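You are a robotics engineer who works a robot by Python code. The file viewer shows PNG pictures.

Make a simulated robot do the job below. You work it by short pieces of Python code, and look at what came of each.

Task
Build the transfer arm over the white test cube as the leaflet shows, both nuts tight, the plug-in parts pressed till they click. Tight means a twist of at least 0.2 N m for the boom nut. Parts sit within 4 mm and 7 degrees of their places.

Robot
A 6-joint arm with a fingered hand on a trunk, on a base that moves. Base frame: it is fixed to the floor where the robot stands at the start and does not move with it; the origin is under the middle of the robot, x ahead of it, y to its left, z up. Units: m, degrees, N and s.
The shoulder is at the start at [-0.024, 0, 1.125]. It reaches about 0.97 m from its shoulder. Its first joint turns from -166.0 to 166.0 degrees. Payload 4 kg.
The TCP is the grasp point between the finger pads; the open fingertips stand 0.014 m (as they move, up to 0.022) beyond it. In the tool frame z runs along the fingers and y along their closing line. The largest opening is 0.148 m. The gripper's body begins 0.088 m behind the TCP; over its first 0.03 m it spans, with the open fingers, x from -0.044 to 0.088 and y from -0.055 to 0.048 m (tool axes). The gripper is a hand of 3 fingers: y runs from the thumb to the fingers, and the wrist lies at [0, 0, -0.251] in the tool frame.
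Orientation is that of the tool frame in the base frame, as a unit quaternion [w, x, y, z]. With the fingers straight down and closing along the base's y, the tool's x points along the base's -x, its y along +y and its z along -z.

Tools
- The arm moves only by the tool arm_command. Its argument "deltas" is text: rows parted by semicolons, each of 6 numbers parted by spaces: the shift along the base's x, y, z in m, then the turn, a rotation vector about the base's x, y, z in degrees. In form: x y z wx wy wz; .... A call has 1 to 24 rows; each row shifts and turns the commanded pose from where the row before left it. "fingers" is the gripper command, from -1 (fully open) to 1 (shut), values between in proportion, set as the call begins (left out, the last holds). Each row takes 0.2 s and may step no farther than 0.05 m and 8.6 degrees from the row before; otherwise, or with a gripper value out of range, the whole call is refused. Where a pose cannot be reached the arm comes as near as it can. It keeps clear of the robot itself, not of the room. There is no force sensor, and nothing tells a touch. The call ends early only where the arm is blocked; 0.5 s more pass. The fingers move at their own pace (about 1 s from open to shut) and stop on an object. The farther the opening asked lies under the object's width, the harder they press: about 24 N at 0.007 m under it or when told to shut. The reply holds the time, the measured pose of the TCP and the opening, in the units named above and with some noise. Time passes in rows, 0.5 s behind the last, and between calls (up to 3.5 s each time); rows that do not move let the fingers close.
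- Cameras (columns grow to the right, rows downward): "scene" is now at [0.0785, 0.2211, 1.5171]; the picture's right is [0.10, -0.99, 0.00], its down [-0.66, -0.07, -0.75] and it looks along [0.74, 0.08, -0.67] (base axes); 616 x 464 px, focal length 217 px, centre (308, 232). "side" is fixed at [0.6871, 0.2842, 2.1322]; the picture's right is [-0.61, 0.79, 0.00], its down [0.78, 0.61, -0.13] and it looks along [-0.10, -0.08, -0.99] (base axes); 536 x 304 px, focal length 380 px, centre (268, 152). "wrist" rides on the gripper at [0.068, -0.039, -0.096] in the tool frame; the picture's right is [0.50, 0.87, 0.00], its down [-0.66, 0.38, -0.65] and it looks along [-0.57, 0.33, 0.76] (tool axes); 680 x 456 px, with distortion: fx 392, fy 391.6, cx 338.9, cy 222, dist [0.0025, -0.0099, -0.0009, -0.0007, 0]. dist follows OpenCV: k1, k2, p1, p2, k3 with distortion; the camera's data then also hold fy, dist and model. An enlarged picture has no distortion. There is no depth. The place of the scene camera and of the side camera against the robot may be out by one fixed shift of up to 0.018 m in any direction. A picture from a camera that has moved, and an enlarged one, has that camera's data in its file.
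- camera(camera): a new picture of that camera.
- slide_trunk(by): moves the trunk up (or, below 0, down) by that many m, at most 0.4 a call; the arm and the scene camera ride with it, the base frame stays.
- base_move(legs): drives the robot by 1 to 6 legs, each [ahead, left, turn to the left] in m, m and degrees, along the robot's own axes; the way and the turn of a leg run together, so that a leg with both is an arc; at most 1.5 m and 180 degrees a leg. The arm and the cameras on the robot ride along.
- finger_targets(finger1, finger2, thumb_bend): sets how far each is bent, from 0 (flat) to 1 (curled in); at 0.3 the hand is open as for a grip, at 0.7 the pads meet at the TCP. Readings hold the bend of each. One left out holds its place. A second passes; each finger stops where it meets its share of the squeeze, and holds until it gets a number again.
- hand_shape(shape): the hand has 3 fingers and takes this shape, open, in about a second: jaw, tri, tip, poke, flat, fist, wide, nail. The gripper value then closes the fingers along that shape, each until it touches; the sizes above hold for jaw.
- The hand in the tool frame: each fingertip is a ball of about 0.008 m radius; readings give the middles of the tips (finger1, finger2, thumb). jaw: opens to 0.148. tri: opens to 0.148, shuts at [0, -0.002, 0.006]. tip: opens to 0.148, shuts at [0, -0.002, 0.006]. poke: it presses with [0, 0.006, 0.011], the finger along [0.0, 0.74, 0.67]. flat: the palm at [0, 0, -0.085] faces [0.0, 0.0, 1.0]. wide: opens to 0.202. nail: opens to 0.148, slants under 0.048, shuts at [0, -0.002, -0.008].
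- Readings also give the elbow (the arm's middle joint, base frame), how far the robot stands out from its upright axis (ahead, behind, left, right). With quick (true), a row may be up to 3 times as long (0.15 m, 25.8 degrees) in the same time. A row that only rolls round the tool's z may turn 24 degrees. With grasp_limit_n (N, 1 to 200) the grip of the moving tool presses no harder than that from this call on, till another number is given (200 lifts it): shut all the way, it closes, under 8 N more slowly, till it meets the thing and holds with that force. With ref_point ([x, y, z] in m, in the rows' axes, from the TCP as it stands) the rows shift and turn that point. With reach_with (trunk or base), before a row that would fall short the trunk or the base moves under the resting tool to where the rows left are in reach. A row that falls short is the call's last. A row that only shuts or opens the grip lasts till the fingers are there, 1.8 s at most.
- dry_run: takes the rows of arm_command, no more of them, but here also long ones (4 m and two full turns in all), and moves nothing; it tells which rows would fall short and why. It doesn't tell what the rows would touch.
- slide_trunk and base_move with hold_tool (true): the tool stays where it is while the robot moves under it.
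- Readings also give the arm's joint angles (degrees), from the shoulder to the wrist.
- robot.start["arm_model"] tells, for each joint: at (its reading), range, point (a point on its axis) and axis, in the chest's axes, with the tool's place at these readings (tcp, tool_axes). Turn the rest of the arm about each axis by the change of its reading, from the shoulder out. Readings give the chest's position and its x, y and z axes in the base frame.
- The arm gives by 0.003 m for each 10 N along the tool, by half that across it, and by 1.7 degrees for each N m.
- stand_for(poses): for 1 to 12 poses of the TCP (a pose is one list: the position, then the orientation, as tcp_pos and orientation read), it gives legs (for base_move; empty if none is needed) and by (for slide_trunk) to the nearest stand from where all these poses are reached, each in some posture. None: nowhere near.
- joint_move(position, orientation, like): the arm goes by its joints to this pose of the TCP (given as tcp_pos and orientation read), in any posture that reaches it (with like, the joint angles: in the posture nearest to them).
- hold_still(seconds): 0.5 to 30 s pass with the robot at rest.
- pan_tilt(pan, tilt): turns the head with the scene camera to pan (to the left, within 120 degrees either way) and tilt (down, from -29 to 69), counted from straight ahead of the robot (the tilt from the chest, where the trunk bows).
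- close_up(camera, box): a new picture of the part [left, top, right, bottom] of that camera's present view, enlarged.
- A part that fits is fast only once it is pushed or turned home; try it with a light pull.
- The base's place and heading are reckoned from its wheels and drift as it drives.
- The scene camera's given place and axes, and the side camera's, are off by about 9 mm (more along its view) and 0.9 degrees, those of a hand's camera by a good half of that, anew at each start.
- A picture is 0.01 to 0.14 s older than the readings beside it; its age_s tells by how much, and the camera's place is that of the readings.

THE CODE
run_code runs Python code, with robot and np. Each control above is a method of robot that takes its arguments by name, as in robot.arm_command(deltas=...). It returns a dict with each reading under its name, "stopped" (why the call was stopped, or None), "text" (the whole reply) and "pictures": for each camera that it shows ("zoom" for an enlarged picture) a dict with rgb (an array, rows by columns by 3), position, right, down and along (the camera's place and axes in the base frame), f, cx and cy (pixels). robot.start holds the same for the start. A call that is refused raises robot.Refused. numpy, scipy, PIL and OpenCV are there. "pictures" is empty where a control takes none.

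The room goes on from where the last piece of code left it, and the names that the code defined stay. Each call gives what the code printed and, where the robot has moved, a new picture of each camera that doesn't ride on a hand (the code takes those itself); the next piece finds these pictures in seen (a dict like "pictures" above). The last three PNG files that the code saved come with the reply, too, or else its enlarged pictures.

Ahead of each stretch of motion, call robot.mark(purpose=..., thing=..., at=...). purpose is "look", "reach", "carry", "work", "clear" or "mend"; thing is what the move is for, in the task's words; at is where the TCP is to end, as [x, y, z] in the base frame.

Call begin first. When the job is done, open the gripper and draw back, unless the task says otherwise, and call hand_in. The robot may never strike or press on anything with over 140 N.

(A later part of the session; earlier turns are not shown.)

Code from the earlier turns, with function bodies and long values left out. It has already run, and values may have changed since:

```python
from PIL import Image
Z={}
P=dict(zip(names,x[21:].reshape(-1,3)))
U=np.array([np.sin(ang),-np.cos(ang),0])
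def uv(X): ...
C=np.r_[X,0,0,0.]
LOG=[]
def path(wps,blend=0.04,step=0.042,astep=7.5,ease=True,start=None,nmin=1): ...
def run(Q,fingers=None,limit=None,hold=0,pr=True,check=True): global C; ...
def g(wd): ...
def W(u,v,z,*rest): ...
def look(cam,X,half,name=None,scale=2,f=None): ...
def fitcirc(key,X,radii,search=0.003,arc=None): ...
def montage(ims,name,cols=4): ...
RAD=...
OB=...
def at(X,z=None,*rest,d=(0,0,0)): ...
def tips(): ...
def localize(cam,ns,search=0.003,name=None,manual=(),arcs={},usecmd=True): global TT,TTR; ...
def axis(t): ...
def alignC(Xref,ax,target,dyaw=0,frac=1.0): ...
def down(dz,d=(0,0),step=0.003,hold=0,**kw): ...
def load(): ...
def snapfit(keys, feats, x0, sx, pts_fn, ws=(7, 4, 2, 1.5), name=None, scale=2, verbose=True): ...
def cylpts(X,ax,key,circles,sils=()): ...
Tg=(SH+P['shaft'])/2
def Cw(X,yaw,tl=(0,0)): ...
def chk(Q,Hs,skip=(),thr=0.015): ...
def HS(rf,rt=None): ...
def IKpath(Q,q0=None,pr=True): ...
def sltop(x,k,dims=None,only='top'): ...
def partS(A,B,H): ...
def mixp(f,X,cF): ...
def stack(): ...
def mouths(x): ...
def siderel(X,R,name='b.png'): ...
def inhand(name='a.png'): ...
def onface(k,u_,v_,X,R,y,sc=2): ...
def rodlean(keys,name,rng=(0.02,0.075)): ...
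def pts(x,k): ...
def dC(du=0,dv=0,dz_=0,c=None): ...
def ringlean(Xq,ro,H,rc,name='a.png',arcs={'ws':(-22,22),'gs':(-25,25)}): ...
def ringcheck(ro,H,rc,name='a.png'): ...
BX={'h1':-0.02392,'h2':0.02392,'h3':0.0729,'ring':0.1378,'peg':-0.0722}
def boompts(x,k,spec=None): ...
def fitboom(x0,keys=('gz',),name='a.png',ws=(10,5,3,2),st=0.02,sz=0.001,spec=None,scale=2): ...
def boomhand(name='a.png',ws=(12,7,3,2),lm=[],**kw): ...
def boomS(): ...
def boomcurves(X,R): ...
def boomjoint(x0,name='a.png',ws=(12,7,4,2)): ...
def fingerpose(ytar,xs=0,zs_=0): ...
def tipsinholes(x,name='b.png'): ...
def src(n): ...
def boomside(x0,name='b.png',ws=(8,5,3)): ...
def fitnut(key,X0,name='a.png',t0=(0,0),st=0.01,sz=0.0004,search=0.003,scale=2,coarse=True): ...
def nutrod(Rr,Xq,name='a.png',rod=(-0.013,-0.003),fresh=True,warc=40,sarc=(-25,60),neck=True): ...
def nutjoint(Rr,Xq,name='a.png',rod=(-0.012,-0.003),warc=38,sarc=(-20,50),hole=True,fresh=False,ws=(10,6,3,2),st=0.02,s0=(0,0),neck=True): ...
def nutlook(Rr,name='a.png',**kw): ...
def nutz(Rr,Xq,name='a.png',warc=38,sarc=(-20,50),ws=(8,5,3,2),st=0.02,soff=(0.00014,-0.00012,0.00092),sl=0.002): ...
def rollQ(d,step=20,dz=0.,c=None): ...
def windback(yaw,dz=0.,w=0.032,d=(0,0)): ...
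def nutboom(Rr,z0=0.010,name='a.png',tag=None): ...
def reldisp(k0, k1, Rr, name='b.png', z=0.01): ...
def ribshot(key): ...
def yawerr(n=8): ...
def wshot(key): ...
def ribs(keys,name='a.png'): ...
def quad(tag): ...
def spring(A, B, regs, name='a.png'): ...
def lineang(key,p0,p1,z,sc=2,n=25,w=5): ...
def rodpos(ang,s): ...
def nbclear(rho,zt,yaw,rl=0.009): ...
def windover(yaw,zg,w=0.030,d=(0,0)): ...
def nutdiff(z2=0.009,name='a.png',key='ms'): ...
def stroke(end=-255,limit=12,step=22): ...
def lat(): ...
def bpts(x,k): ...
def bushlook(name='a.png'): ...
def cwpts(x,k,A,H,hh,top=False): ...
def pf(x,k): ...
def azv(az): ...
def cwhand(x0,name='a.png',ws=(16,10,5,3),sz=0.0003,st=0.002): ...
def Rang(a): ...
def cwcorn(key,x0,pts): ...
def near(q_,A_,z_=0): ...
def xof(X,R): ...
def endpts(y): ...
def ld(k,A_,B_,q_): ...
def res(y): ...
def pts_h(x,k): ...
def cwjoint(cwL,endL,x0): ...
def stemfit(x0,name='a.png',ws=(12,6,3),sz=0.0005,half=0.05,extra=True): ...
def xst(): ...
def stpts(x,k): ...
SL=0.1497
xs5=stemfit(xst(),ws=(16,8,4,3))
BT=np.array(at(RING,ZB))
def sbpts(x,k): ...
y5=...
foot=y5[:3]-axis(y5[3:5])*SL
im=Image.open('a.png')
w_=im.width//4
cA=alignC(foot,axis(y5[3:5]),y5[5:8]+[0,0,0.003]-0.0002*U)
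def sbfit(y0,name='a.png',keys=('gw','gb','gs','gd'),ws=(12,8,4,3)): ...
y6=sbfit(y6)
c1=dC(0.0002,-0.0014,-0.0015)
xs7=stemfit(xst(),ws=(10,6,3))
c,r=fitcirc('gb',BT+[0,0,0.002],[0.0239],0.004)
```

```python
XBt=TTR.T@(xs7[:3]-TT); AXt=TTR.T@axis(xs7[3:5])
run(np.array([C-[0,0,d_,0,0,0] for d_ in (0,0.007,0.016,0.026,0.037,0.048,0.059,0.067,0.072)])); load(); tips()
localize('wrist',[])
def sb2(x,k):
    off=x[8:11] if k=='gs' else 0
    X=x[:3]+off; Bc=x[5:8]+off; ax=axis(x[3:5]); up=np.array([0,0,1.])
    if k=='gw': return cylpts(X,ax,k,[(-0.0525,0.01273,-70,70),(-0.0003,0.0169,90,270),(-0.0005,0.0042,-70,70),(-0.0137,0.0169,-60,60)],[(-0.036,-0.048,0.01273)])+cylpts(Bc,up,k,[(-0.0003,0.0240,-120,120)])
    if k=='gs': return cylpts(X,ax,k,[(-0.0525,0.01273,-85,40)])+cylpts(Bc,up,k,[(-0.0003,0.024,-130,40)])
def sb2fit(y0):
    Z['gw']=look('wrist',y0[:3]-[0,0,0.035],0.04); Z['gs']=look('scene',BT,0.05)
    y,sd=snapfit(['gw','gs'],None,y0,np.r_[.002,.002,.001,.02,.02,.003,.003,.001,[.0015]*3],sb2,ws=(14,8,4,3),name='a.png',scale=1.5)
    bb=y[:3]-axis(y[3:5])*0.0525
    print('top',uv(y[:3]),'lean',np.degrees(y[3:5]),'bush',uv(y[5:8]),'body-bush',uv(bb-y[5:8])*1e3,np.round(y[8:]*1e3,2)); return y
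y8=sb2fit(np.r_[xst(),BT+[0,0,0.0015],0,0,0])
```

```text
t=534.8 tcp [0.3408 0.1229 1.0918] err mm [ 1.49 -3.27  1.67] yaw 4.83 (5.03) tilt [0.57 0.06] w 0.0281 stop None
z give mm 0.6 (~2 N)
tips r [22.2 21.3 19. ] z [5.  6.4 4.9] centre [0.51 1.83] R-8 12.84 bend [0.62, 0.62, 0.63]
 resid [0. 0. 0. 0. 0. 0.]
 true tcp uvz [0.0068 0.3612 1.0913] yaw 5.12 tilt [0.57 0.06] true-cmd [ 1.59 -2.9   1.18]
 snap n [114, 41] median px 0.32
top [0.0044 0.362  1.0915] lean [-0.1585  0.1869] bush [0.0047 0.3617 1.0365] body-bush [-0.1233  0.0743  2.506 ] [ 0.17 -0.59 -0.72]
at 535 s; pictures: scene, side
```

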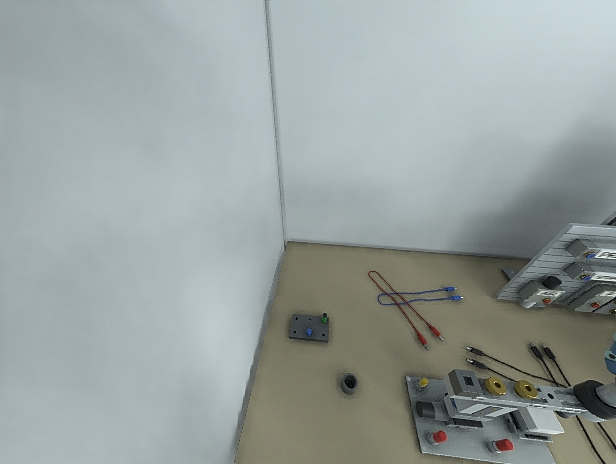

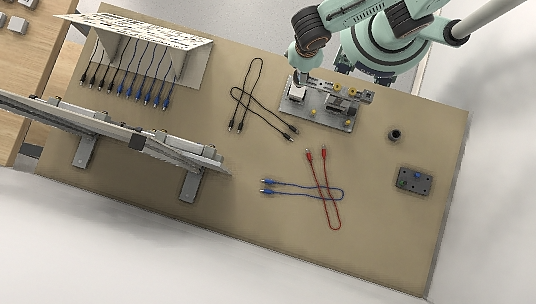

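```python
XBt=TTR.T@(y8[:3]-TT); AXt=TTR.T@axis(y8[3:5])
run(np.array([C-[0,0,d_,0,0,0] for d_ in (0,0.002,0.005,0.009,0.013,0.017)])); load(); tips()
localize('wrist',[])
def sb3fit(y0,name='a.png'):
    Z['gw']=look('wrist',y0[:3]-[0,0,0.025],0.04)
    f_=lambda x,k: cylpts(x[:3],axis(x[3:5]),k,[(-0.0003,0.0169,90,270),(-0.0005,0.0042,-70,70),(-0.0137,0.0169,-60,60)])+cylpts(x[5:8],np.array([0,0,1.]),k,[(-0.0003,0.0240,-100,100)])
    y,sd=snapfit(['gw'],None,y0,np.r_[.002,.002,.001,.004,.004,.003,.003,.0005],f_,ws=(12,6,3),name=name)
    print('top',uv(y[:3]),'bush',uv(y[5:8]),'top-bush',uv(y[:3]-y[5:8])*1e3,'in tool',np.round(TTR.T@(y[:3]-TT)*1e3,2)); return y
y9=sb3fit(np.r_[xst(),y8[5:8]])
```

```text
t=536.1 tcp [0.341  0.1239 1.0743] err mm [ 1.71 -2.29  1.19] yaw 4.84 (5.03) tilt [ 0.49 -0.01] w 0.0281 stop None
z give mm -0.3 (~-1 N)
tips r [22.2 21.3 19. ] z [5.  6.4 4.9] centre [0.51 1.83] R-8 12.84 bend [0.62, 0.62, 0.63]
 resid [0. 0. 0. 0. 0. 0.]
 true tcp uvz [0.0064 0.3611 1.0738] yaw 5.12 tilt [ 0.49 -0.01] true-cmd [ 1.43 -2.59  0.7 ]
 snap n [66] median px 0.26
top [0.0041 0.3618 1.0741] bush [0.0047 0.3612 1.0365] top-bush [-0.6328  0.6254 37.6633] in tool [-0.04  2.5  -0.29]
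at 536 s; pictures: scene, side, a.png
```

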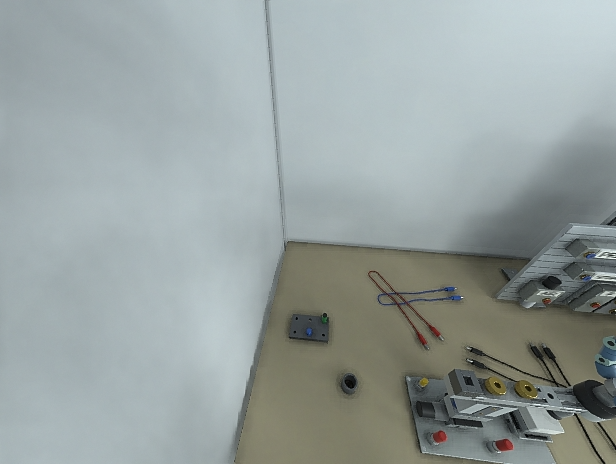

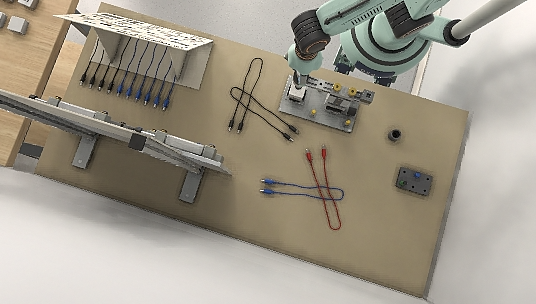

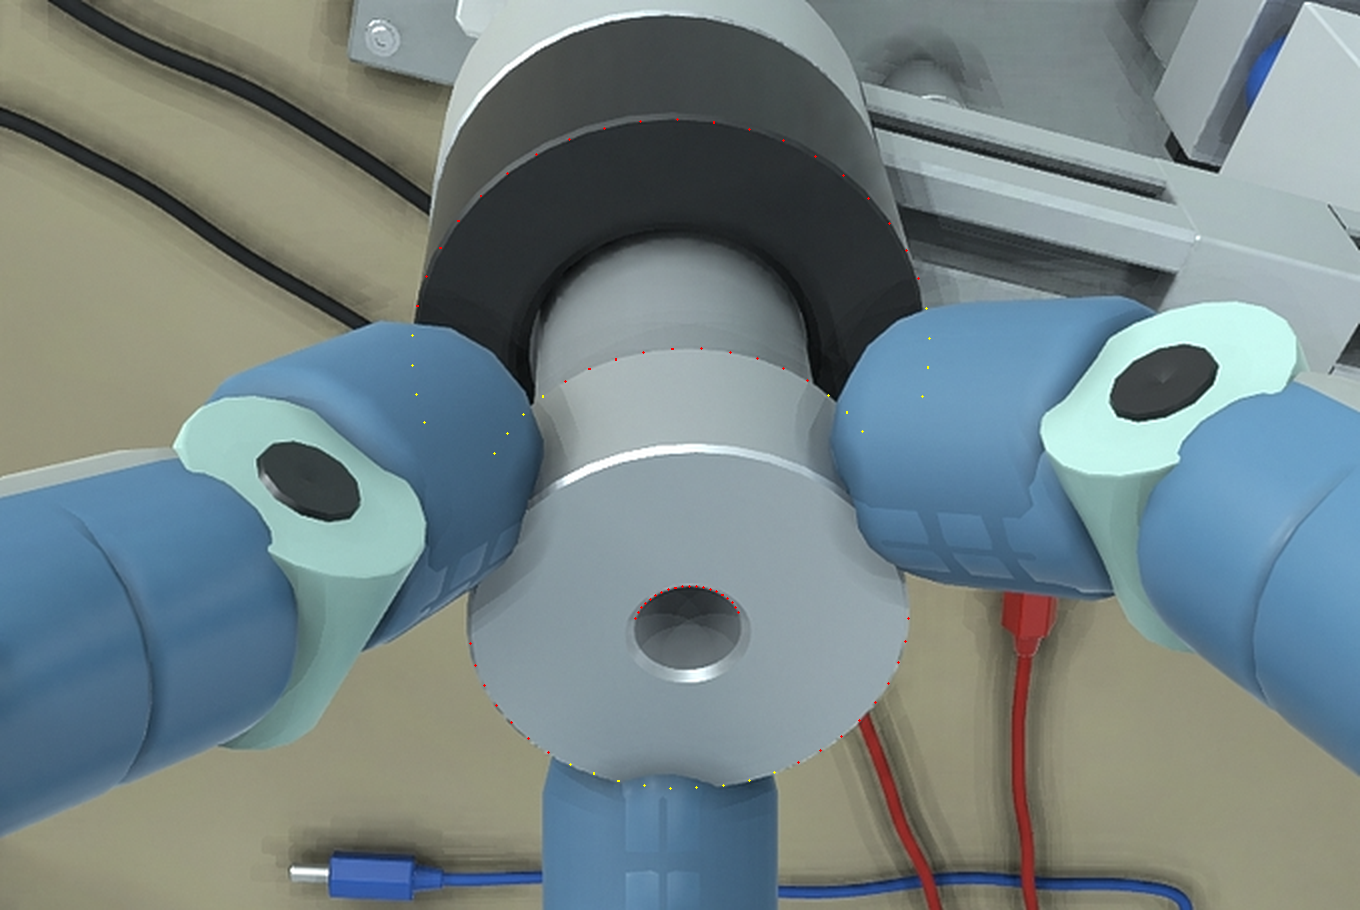

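```python
run(np.array([C]+[dC(0.0002*w_,0.0006*w_,-d_) for d_,w_ in ((0.004,.3),(0.010,.7),(0.016,1),(0.021,1),(0.0245,1))])); load(); tips()
localize('wrist',[],usecmd=False)
y10=sb3fit(np.r_[xst(),y9[5:8]])
Z['gs']=look('scene',BT,0.05,'b.png')
Z['gd']=look('side',BT-[0,0,0.06],0.06,'c.png')
```

```text
t=537.4 tcp [0.3425 0.1229 1.0491] err mm [ 2.56 -3.32  0.47] yaw 4.89 (5.03) tilt [ 0.57 -0.03] w 0.028 stop None
z give mm -0.6 (~-2 N)
tips r [22.7 21.3 19. ] z [5.8 6.4 4.9] centre [0.83 2.02] R-8 13.04 bend [0.62, 0.63, 0.63]
 resid [ 0. -0.  0.  0.  0.  0.]
 true tcp uvz [0.0079 0.3623 1.0489] yaw 5.18 tilt [ 0.57 -0.03] true-cmd [ 2.38 -3.62  0.28]
 snap n [57] median px 0.26
top [0.0057 0.3626 1.0494] bush [0.0056 0.3625 1.0364] top-bush [ 0.0991  0.155  12.9628] in tool [ 0.27  2.31 -0.5 ]
at 538 s; pictures: scene, side, a.png, b.png, c.png
```

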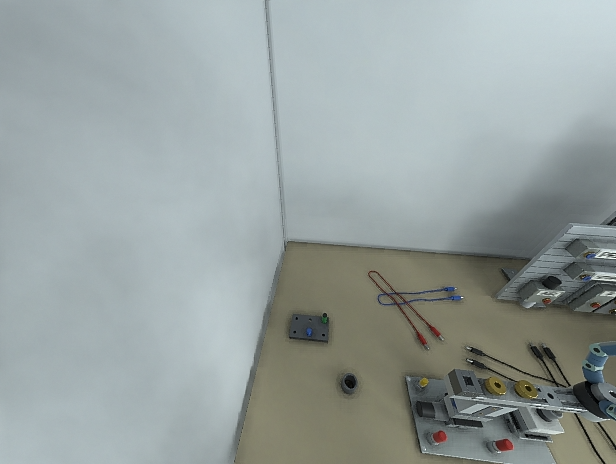

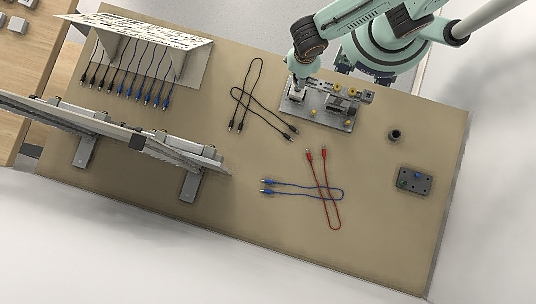

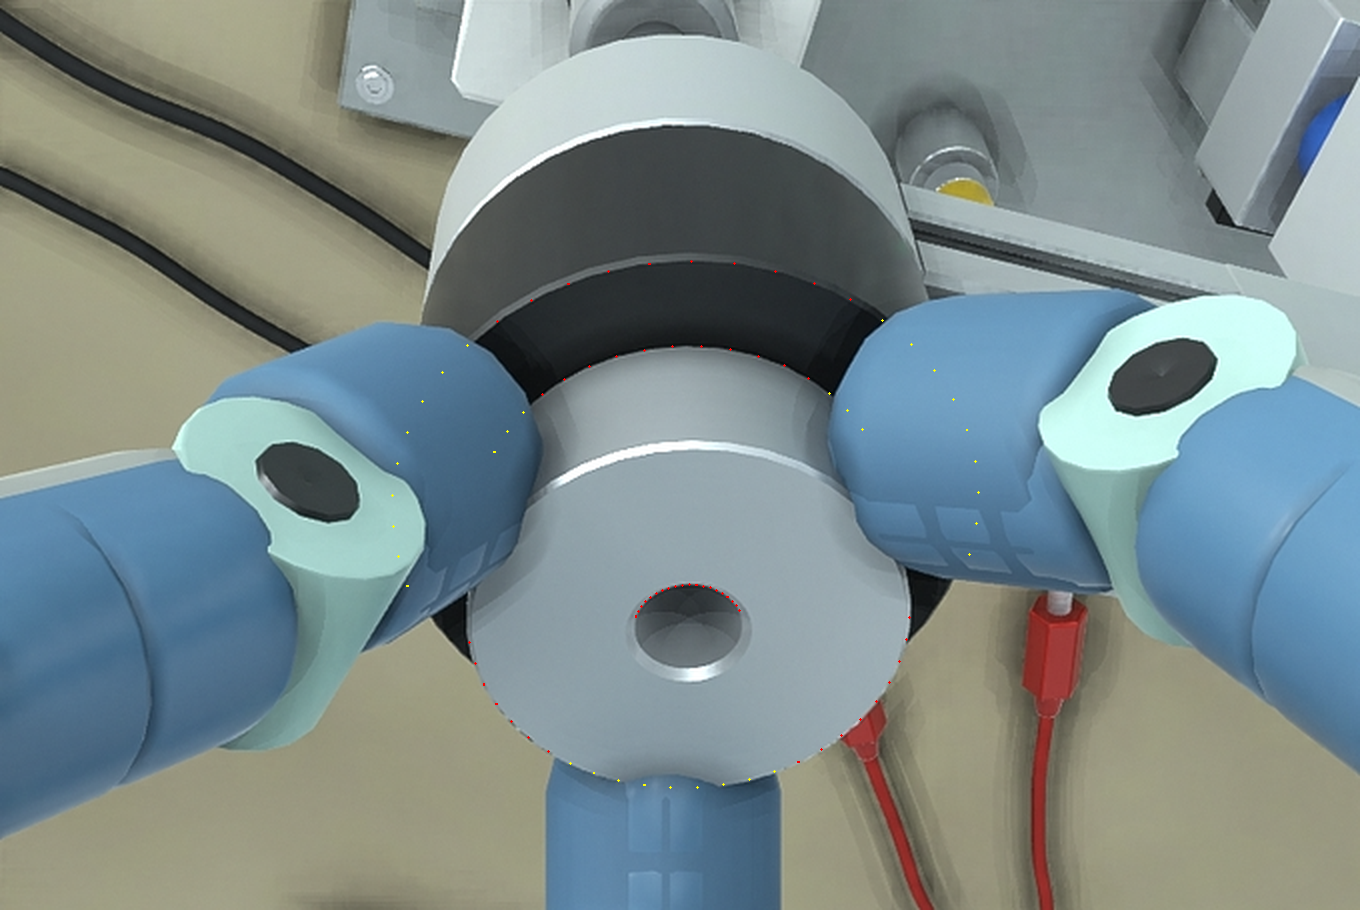

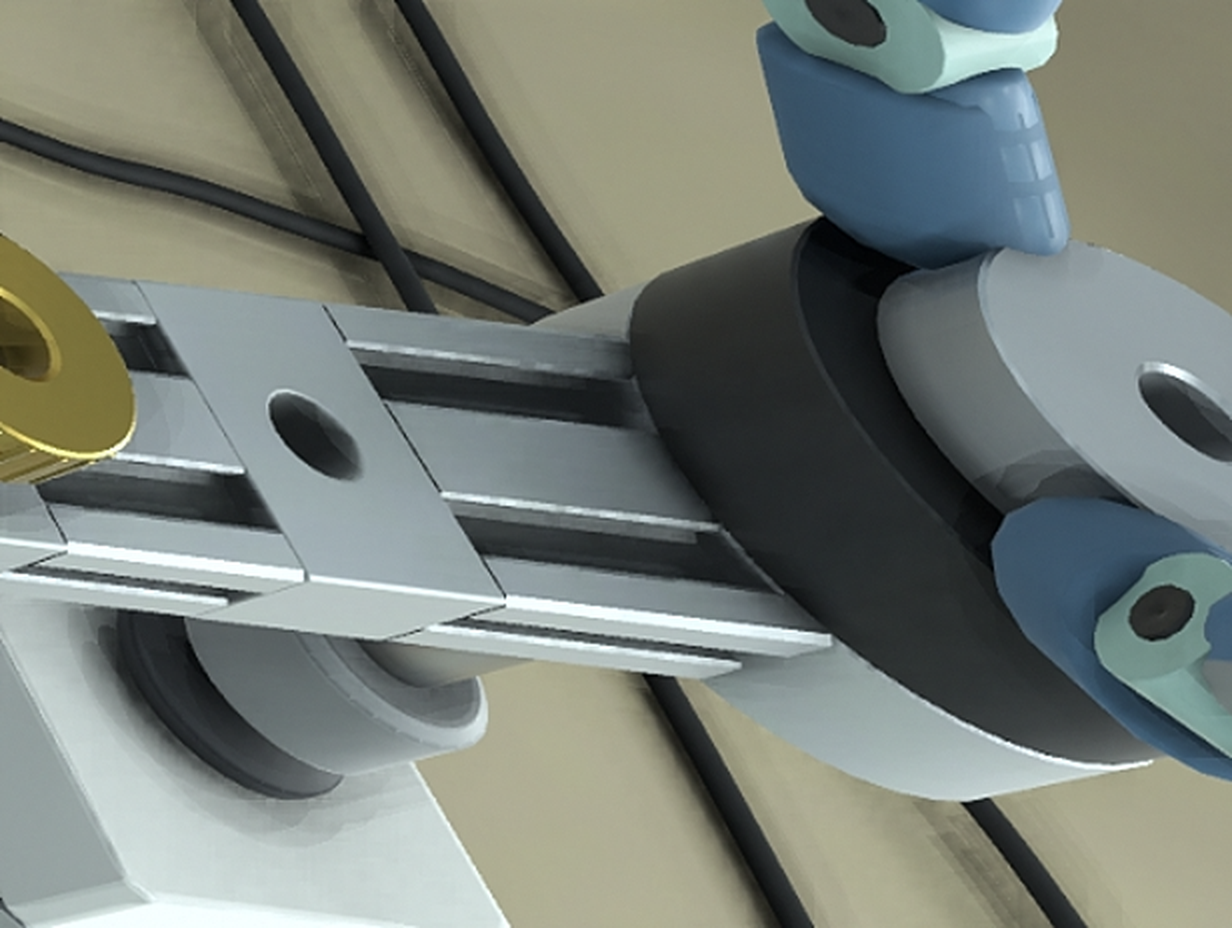

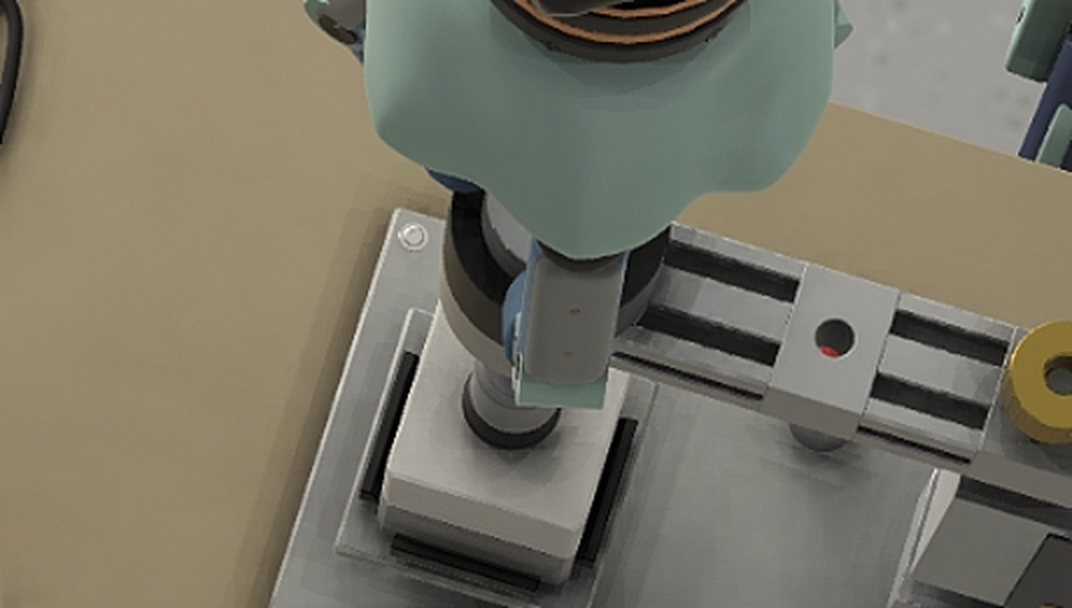

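```python
down(0.003,step=0.0015); load(); tips()
localize('wrist',[],usecmd=False)
y11=sb3fit(np.r_[xst(),y9[5:8]])
Z['gs']=look('scene',BT,0.05,'b.png')
```

```text
t=538.5 tcp [0.3416 0.1222 1.0466] err mm [ 1.73 -4.01  0.98] yaw 4.82 (5.03) tilt [ 0.56 -0.04] w 0.0276 stop None
z give mm 0.1 (~0 N)
tips r [20.3 20.5 18.1] z [5.  4.3 4.5] centre [-0.12  1.57] R-8 11.67 bend [0.64, 0.64, 0.63]
 resid [-0.  0.  0.  0.  0.  0.]
 true tcp uvz [0.0084 0.3617 1.0465] yaw 5.11 tilt [ 0.56 -0.04] true-cmd [ 2.01 -4.22  0.93]
 snap n [56] median px 0.28
top [0.007  0.362  1.0478] bush [0.0074 0.3616 1.0364] top-bush [-0.3458  0.3704 11.3629] in tool [ 0.12  1.37 -1.25]
at 538 s; pictures: scene, side, a.png, b.png
```

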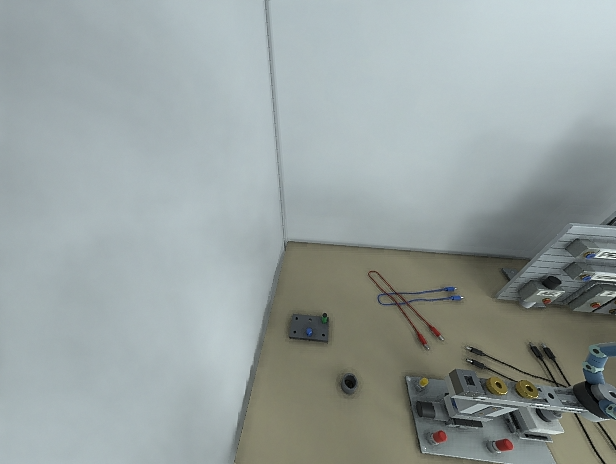

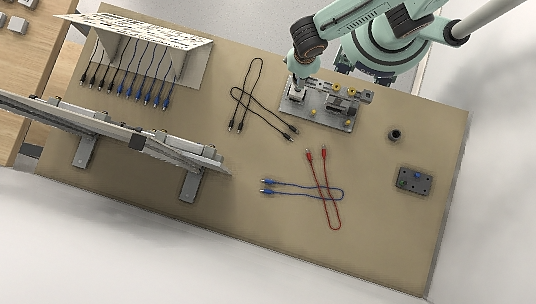

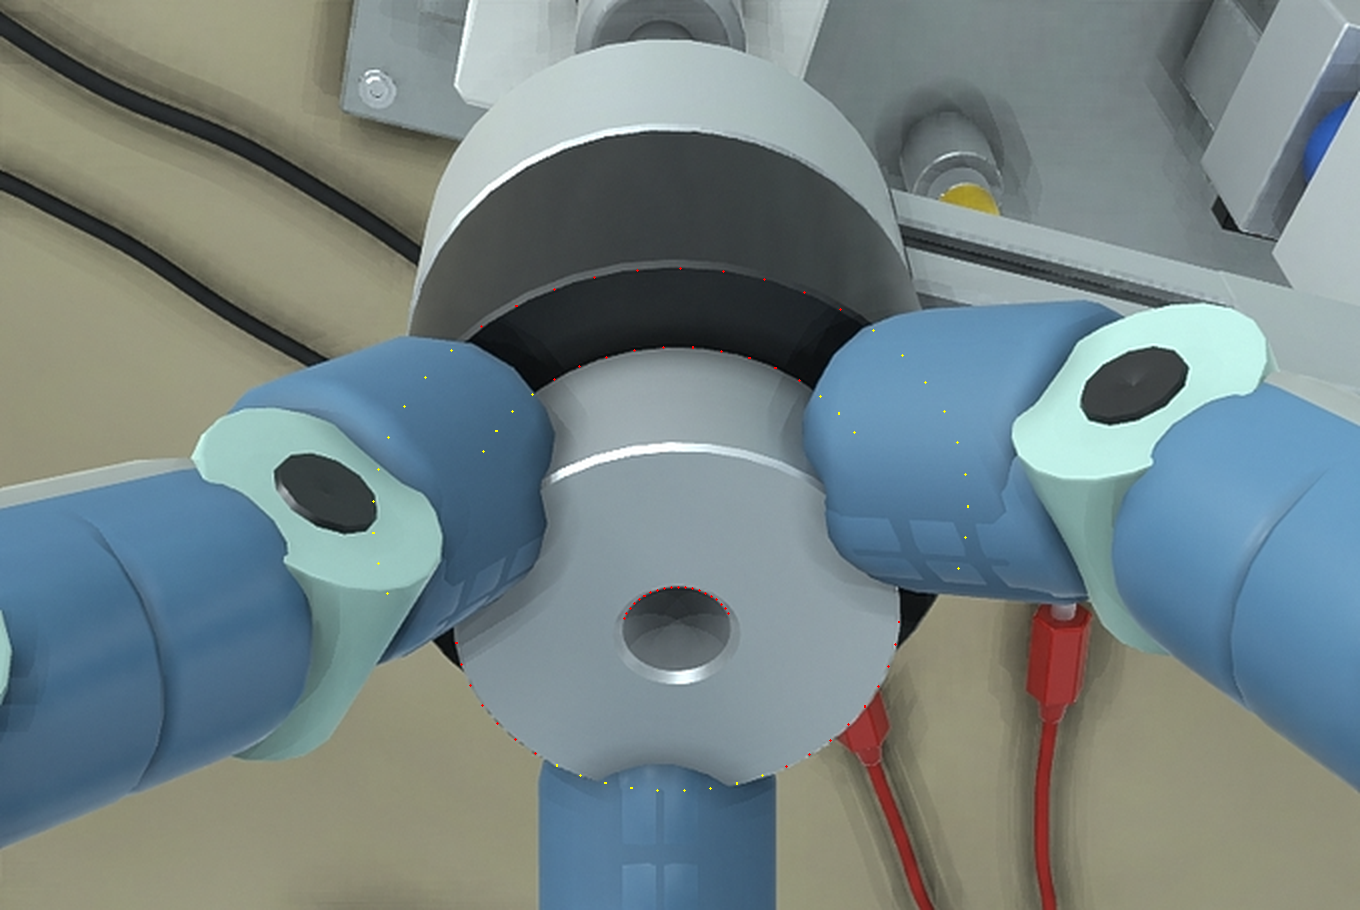

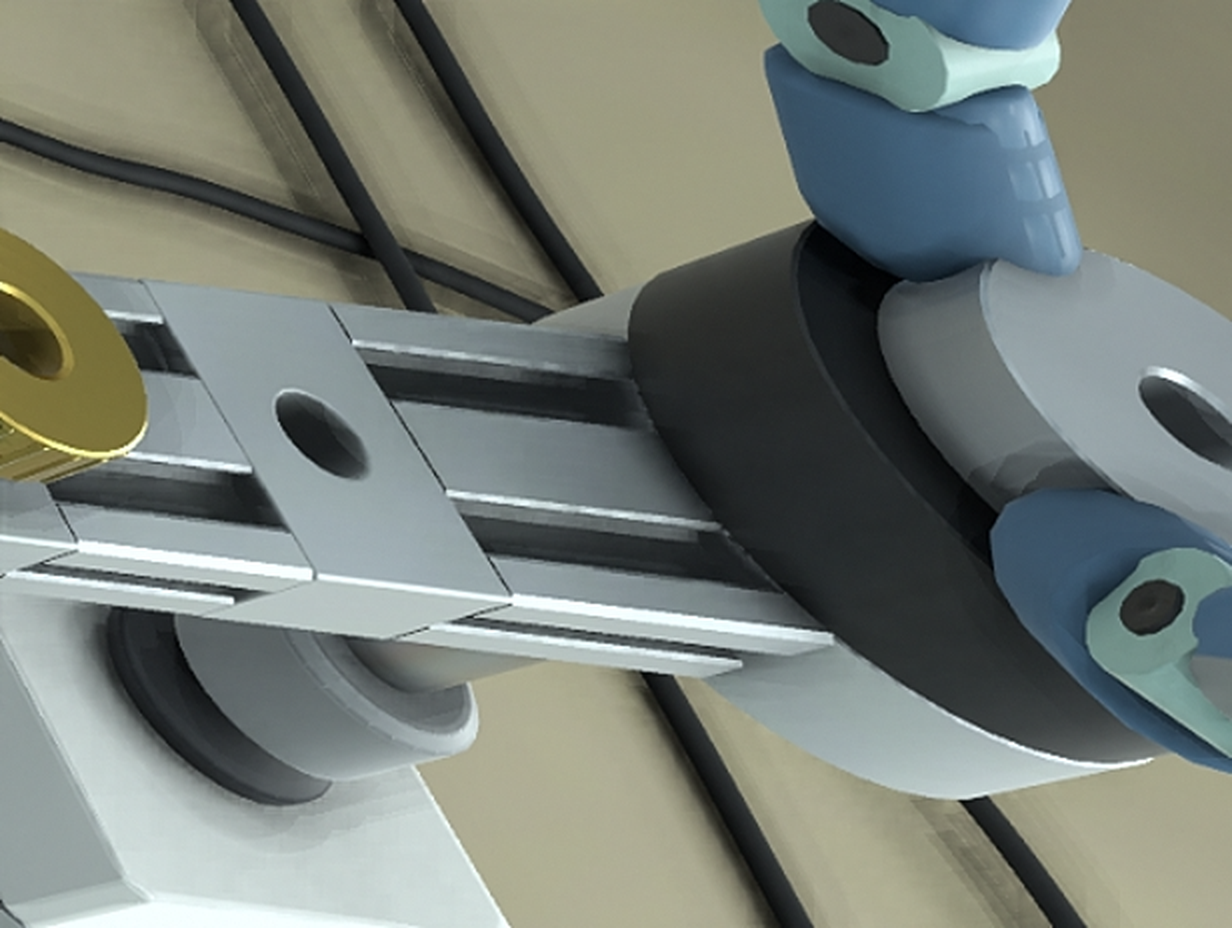

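```python
last=None
for L_ in LOG:
    if L_[0]<62: print('%.1f'%L_[0],L_[9],np.round(L_[1],4),'dz %.1f'%((L_[8][2]-L_[1][2])*1e3),'w',L_[5],np.round(np.array(L_[7])[:,2]*1e3,1))
print(RAD['green'],RAD['bplug'],uv(P['green']),uv(P['bplug']))
Z['gs']=look('scene',(P['green']+P['bplug'])/2-[0,0,0.02],0.05,'a.png')
Z['gd']=look('side',(P['green']+P['bplug'])/2-[0,0,0.02],0.05,'b.png')
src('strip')
```

```text
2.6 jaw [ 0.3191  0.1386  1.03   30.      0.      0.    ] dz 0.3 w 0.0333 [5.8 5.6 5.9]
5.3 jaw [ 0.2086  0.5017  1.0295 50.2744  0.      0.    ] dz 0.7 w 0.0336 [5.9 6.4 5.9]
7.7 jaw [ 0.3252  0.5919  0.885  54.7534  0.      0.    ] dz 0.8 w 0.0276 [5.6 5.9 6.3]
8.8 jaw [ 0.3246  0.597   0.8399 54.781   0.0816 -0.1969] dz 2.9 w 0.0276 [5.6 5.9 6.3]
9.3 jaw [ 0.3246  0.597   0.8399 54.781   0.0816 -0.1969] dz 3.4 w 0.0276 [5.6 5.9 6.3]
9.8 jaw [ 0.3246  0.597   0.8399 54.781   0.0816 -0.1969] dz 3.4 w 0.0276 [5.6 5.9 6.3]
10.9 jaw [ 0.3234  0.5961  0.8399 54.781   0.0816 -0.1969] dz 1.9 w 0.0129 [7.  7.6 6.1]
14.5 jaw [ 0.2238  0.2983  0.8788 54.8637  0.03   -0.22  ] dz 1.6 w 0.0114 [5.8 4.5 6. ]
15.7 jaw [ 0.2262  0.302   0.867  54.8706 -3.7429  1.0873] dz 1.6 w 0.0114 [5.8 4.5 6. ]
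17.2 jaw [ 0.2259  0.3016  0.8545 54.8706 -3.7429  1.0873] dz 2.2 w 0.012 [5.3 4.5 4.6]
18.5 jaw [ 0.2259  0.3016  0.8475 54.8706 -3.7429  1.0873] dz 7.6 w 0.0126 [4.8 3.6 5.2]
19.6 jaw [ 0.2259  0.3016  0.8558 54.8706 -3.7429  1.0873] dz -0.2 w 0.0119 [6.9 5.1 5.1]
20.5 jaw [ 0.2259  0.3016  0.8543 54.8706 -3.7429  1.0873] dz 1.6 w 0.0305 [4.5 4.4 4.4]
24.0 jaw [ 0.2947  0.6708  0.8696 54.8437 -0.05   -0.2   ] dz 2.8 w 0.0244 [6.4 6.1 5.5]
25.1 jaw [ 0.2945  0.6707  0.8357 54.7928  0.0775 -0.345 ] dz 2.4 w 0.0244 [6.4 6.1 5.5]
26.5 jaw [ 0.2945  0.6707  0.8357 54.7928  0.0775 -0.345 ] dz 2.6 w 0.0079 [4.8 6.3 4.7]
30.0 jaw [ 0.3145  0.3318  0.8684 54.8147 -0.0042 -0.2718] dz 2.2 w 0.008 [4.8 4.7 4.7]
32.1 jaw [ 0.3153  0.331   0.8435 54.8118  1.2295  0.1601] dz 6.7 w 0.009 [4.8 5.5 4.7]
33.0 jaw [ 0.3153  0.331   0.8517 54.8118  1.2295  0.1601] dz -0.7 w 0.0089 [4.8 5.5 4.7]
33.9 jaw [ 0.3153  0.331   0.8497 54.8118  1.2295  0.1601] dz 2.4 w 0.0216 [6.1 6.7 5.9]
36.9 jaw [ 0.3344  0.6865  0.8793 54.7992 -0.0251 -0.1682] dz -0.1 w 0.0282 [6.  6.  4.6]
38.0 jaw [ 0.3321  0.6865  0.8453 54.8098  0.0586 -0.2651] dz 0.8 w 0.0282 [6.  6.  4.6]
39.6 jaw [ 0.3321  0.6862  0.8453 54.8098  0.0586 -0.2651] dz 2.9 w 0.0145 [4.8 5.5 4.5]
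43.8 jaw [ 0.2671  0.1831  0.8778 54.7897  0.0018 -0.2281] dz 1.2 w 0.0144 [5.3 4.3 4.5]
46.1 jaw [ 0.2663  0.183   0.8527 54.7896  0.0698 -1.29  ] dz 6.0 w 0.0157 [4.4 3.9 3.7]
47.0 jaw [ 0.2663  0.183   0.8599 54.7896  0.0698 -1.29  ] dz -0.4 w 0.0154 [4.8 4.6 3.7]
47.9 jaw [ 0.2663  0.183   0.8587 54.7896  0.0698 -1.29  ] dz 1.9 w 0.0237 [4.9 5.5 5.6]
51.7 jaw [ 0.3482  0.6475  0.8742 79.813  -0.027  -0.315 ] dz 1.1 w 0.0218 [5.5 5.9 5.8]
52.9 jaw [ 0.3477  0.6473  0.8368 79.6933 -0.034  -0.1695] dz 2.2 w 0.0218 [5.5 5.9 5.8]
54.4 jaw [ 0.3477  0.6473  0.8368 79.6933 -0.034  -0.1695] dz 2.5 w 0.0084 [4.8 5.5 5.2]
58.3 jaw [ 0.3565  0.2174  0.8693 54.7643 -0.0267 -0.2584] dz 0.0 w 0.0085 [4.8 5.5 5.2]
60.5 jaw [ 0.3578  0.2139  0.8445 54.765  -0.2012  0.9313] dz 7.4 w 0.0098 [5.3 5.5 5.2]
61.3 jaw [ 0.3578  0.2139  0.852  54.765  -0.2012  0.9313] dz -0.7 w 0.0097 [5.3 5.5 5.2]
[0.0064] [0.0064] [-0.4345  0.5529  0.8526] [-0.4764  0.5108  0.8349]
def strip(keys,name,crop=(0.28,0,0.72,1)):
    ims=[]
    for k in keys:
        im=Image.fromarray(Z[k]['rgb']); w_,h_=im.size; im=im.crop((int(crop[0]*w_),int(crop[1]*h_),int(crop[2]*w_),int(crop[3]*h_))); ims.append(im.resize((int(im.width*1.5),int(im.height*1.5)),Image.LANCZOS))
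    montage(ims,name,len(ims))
at 538 s; pictures: a.png, b.png
```

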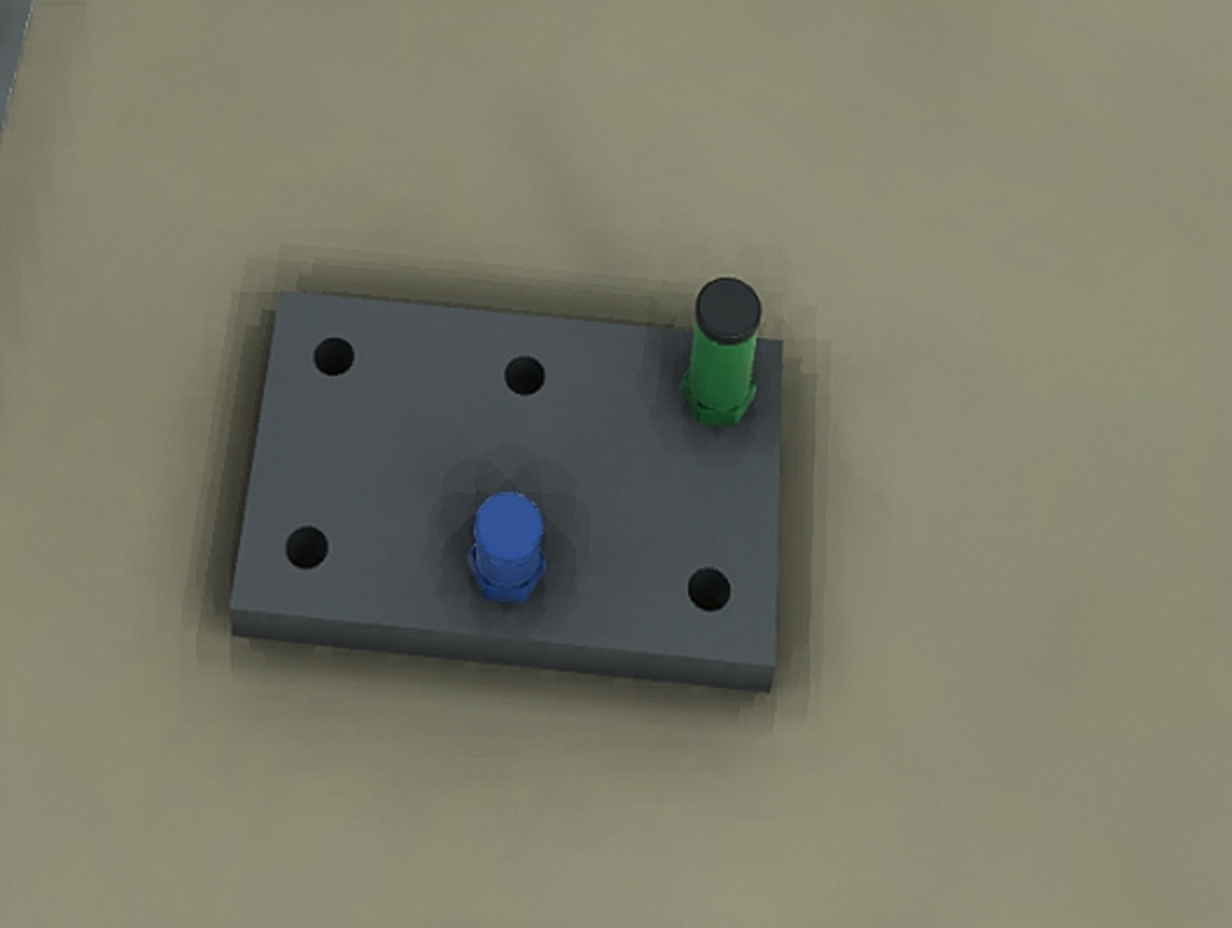

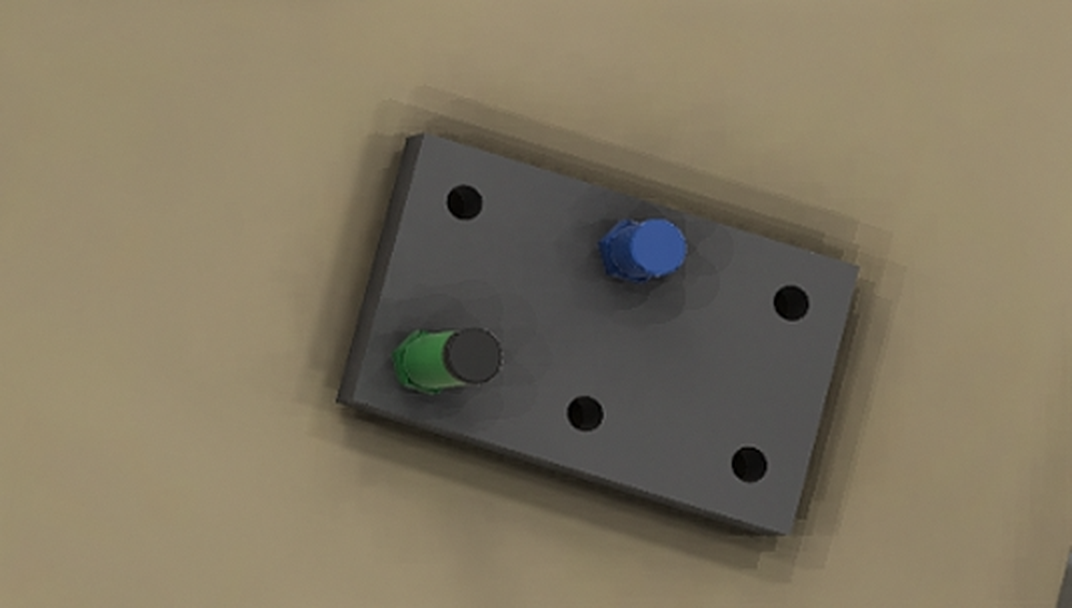

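```python
OB['stem']=[(np.array(W(0.0058,0.362,0))[:2],0.0172,1.049)]; OB['bushB']=[(np.array(W(0.0058,0.362,0))[:2],0.0245,1.035)]
H3=np.array(at(Tg,1.011))+U*BX['h3']
for yw in (20,30,40,50):
    c=Cw(H3+[0,0,0.0258-0.005],yw); print(yw,end=' '); chk(np.array([c,c]),HS(0.016),skip=('boom',),thr=0.03); IKpath(np.array([C,c]))
robot.mark(purpose='clear',thing='suction stem',at=[float(v) for v in TT+[0,0,0.035]])
run(np.array([C,C+[0,0,0.002,0,0,0],C+[0,0,0.0025,0,0,0]]),fingers=g(0.048),hold=0); tips()
Z['gs']=look('scene',BT,0.05,'b.png')
```

```text
20 1 rows; near {'stem': -3.6, 'nutR': 20.2, 'bushB': -2.9}
 min [  38.  -11.  120.    7.   56. -132.] max [  48.   -5.  128.    9.   59. -127.    0.] end [  38.  -11.  128.    7.   56. -132.]
30 1 rows; near {'stem': -2.3, 'nutR': 15.6, 'bushB': -2.0}
 min [  38.  -11.  120.    7.   56. -142.] max [  48.   -5.  128.    9.   59. -127.    0.] end [  38.  -11.  128.    7.   56. -142.]
40 1 rows; near {'stem': 1.7, 'nutR': 9.9, 'bushB': 0.6}
 min [  38.  -11.  120.    7.   56. -152.] max [  48.   -5.  128.    9.   59. -127.    0.] end [  38.  -11.  128.    7.   56. -152.]
50 1 rows; near {'stem': 7.8, 'nutR': 4.6, 'bushB': 4.7}
 min [  38.  -11.  120.    7.   56. -162.] max [  48.   -5.  128.    9.   59. -127.    0.] end [  38.  -11.  128.    7.   56. -162.]
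t=539.3 tcp [0.3415 0.1217 1.0488] err mm [ 1.62 -4.51  0.67] yaw 4.83 (5.03) tilt [ 0.56 -0.04] w 0.043 stop None
tips r [29.1 28.1 28. ] z [5.  4.9 4.7] centre [0.61 0.41] R-8 20.41 bend [0.59, 0.59, 0.59]
at 539 s; pictures: scene, side, b.png
```

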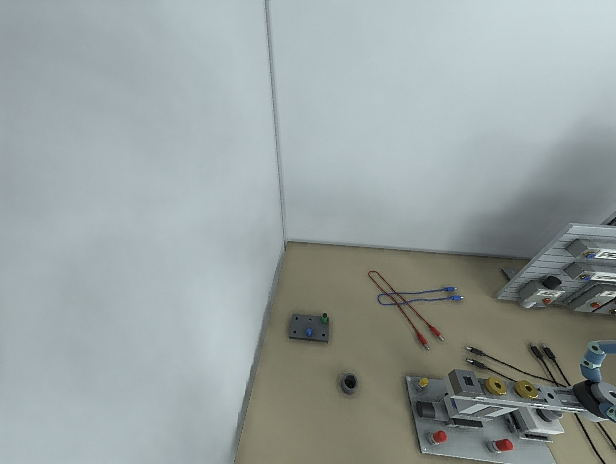

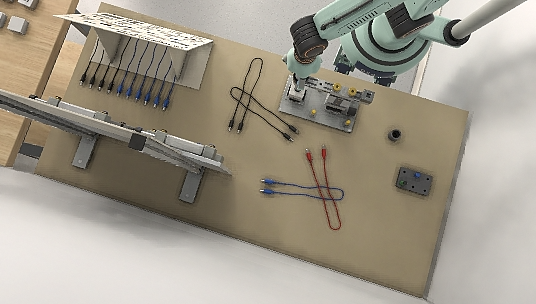

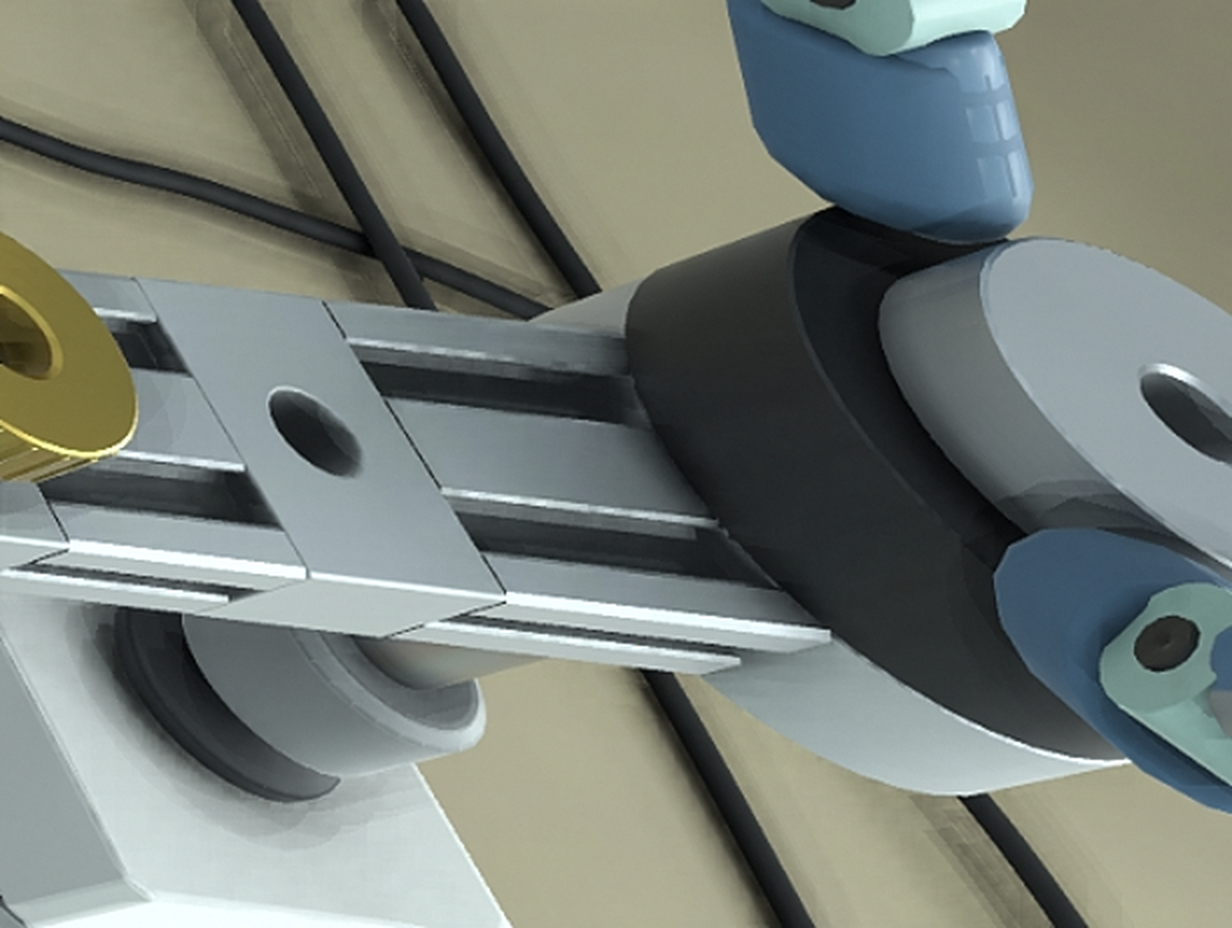

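```python
Xg=np.array(at(P['green'],0.8526-0.009+0.0058))
robot.mark(purpose='reach',thing='green plug',at=[float(v) for v in Xg])
cS=Cw(Xg+[0,0,0.03],46)
c1=C+[0,0,0.04,0,0,0]; c2=C+(cS-C)*np.array([.45,.45,0,.5,.5,.5]); c2[2]=1.09; c3=cS+(C-cS)*np.array([.06,.06,0,0,0,0]); c3[2]=0.93
Q=path([c1,c2,c3,cS],blend=[0.014,0.12,0.04],step=0.04)
chk(Q[2:],HS(0.032),thr=0.03); IKpath(Q)
run(Q); tips()
L,ims=localize('wrist',['green'],search=0.003,name='b.png')
Z['gw']=look('wrist',P['green']-[0,0,0.02],0.035,'a.png')
xb=boomside(np.r_[at(Tg,1.011),np.radians(0),0,0],name='c.png')
```

```text
15 rows; near {'stem': 26.4, 'green': 24.7}
 min [ -24.  -13.  105.   -6.   42. -127.] max [ 49.  25. 120.   9.  66. -88.   0.] end [-24.  25. 105.  -6.  42. -88.]
t=543.2 tcp [0.3656 0.605  0.8805] err mm [ 1.26 -1.66  1.99] yaw 45.75 (46.03) tilt [0.04 0.06] w 0.0468 stop None
tips r [31.9 32.8 32.1] z [5.8 6.2 6.3] centre [-0.55  0.15] R-8 24.26 bend [0.57, 0.57, 0.58]
  green [-1.5  -0.71] r [6.44]
 resid [-1.2  0.1  0.  -0.1 -0.5 -0.1 -0.4  0. ]
 true tcp uvz [-0.4348  0.5541  0.8796] yaw 46.01 tilt [0.04 0.02] true-cmd [ 2.49 -2.24  1.05]
 snap n [165] median px 0.67
centre [ 0.19  0.6  -0.  ] ang -0.36 ring [0.0057 0.3622 1.011 ]
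at 543 s; pictures: scene, side, b.png, a.png, c.png
```

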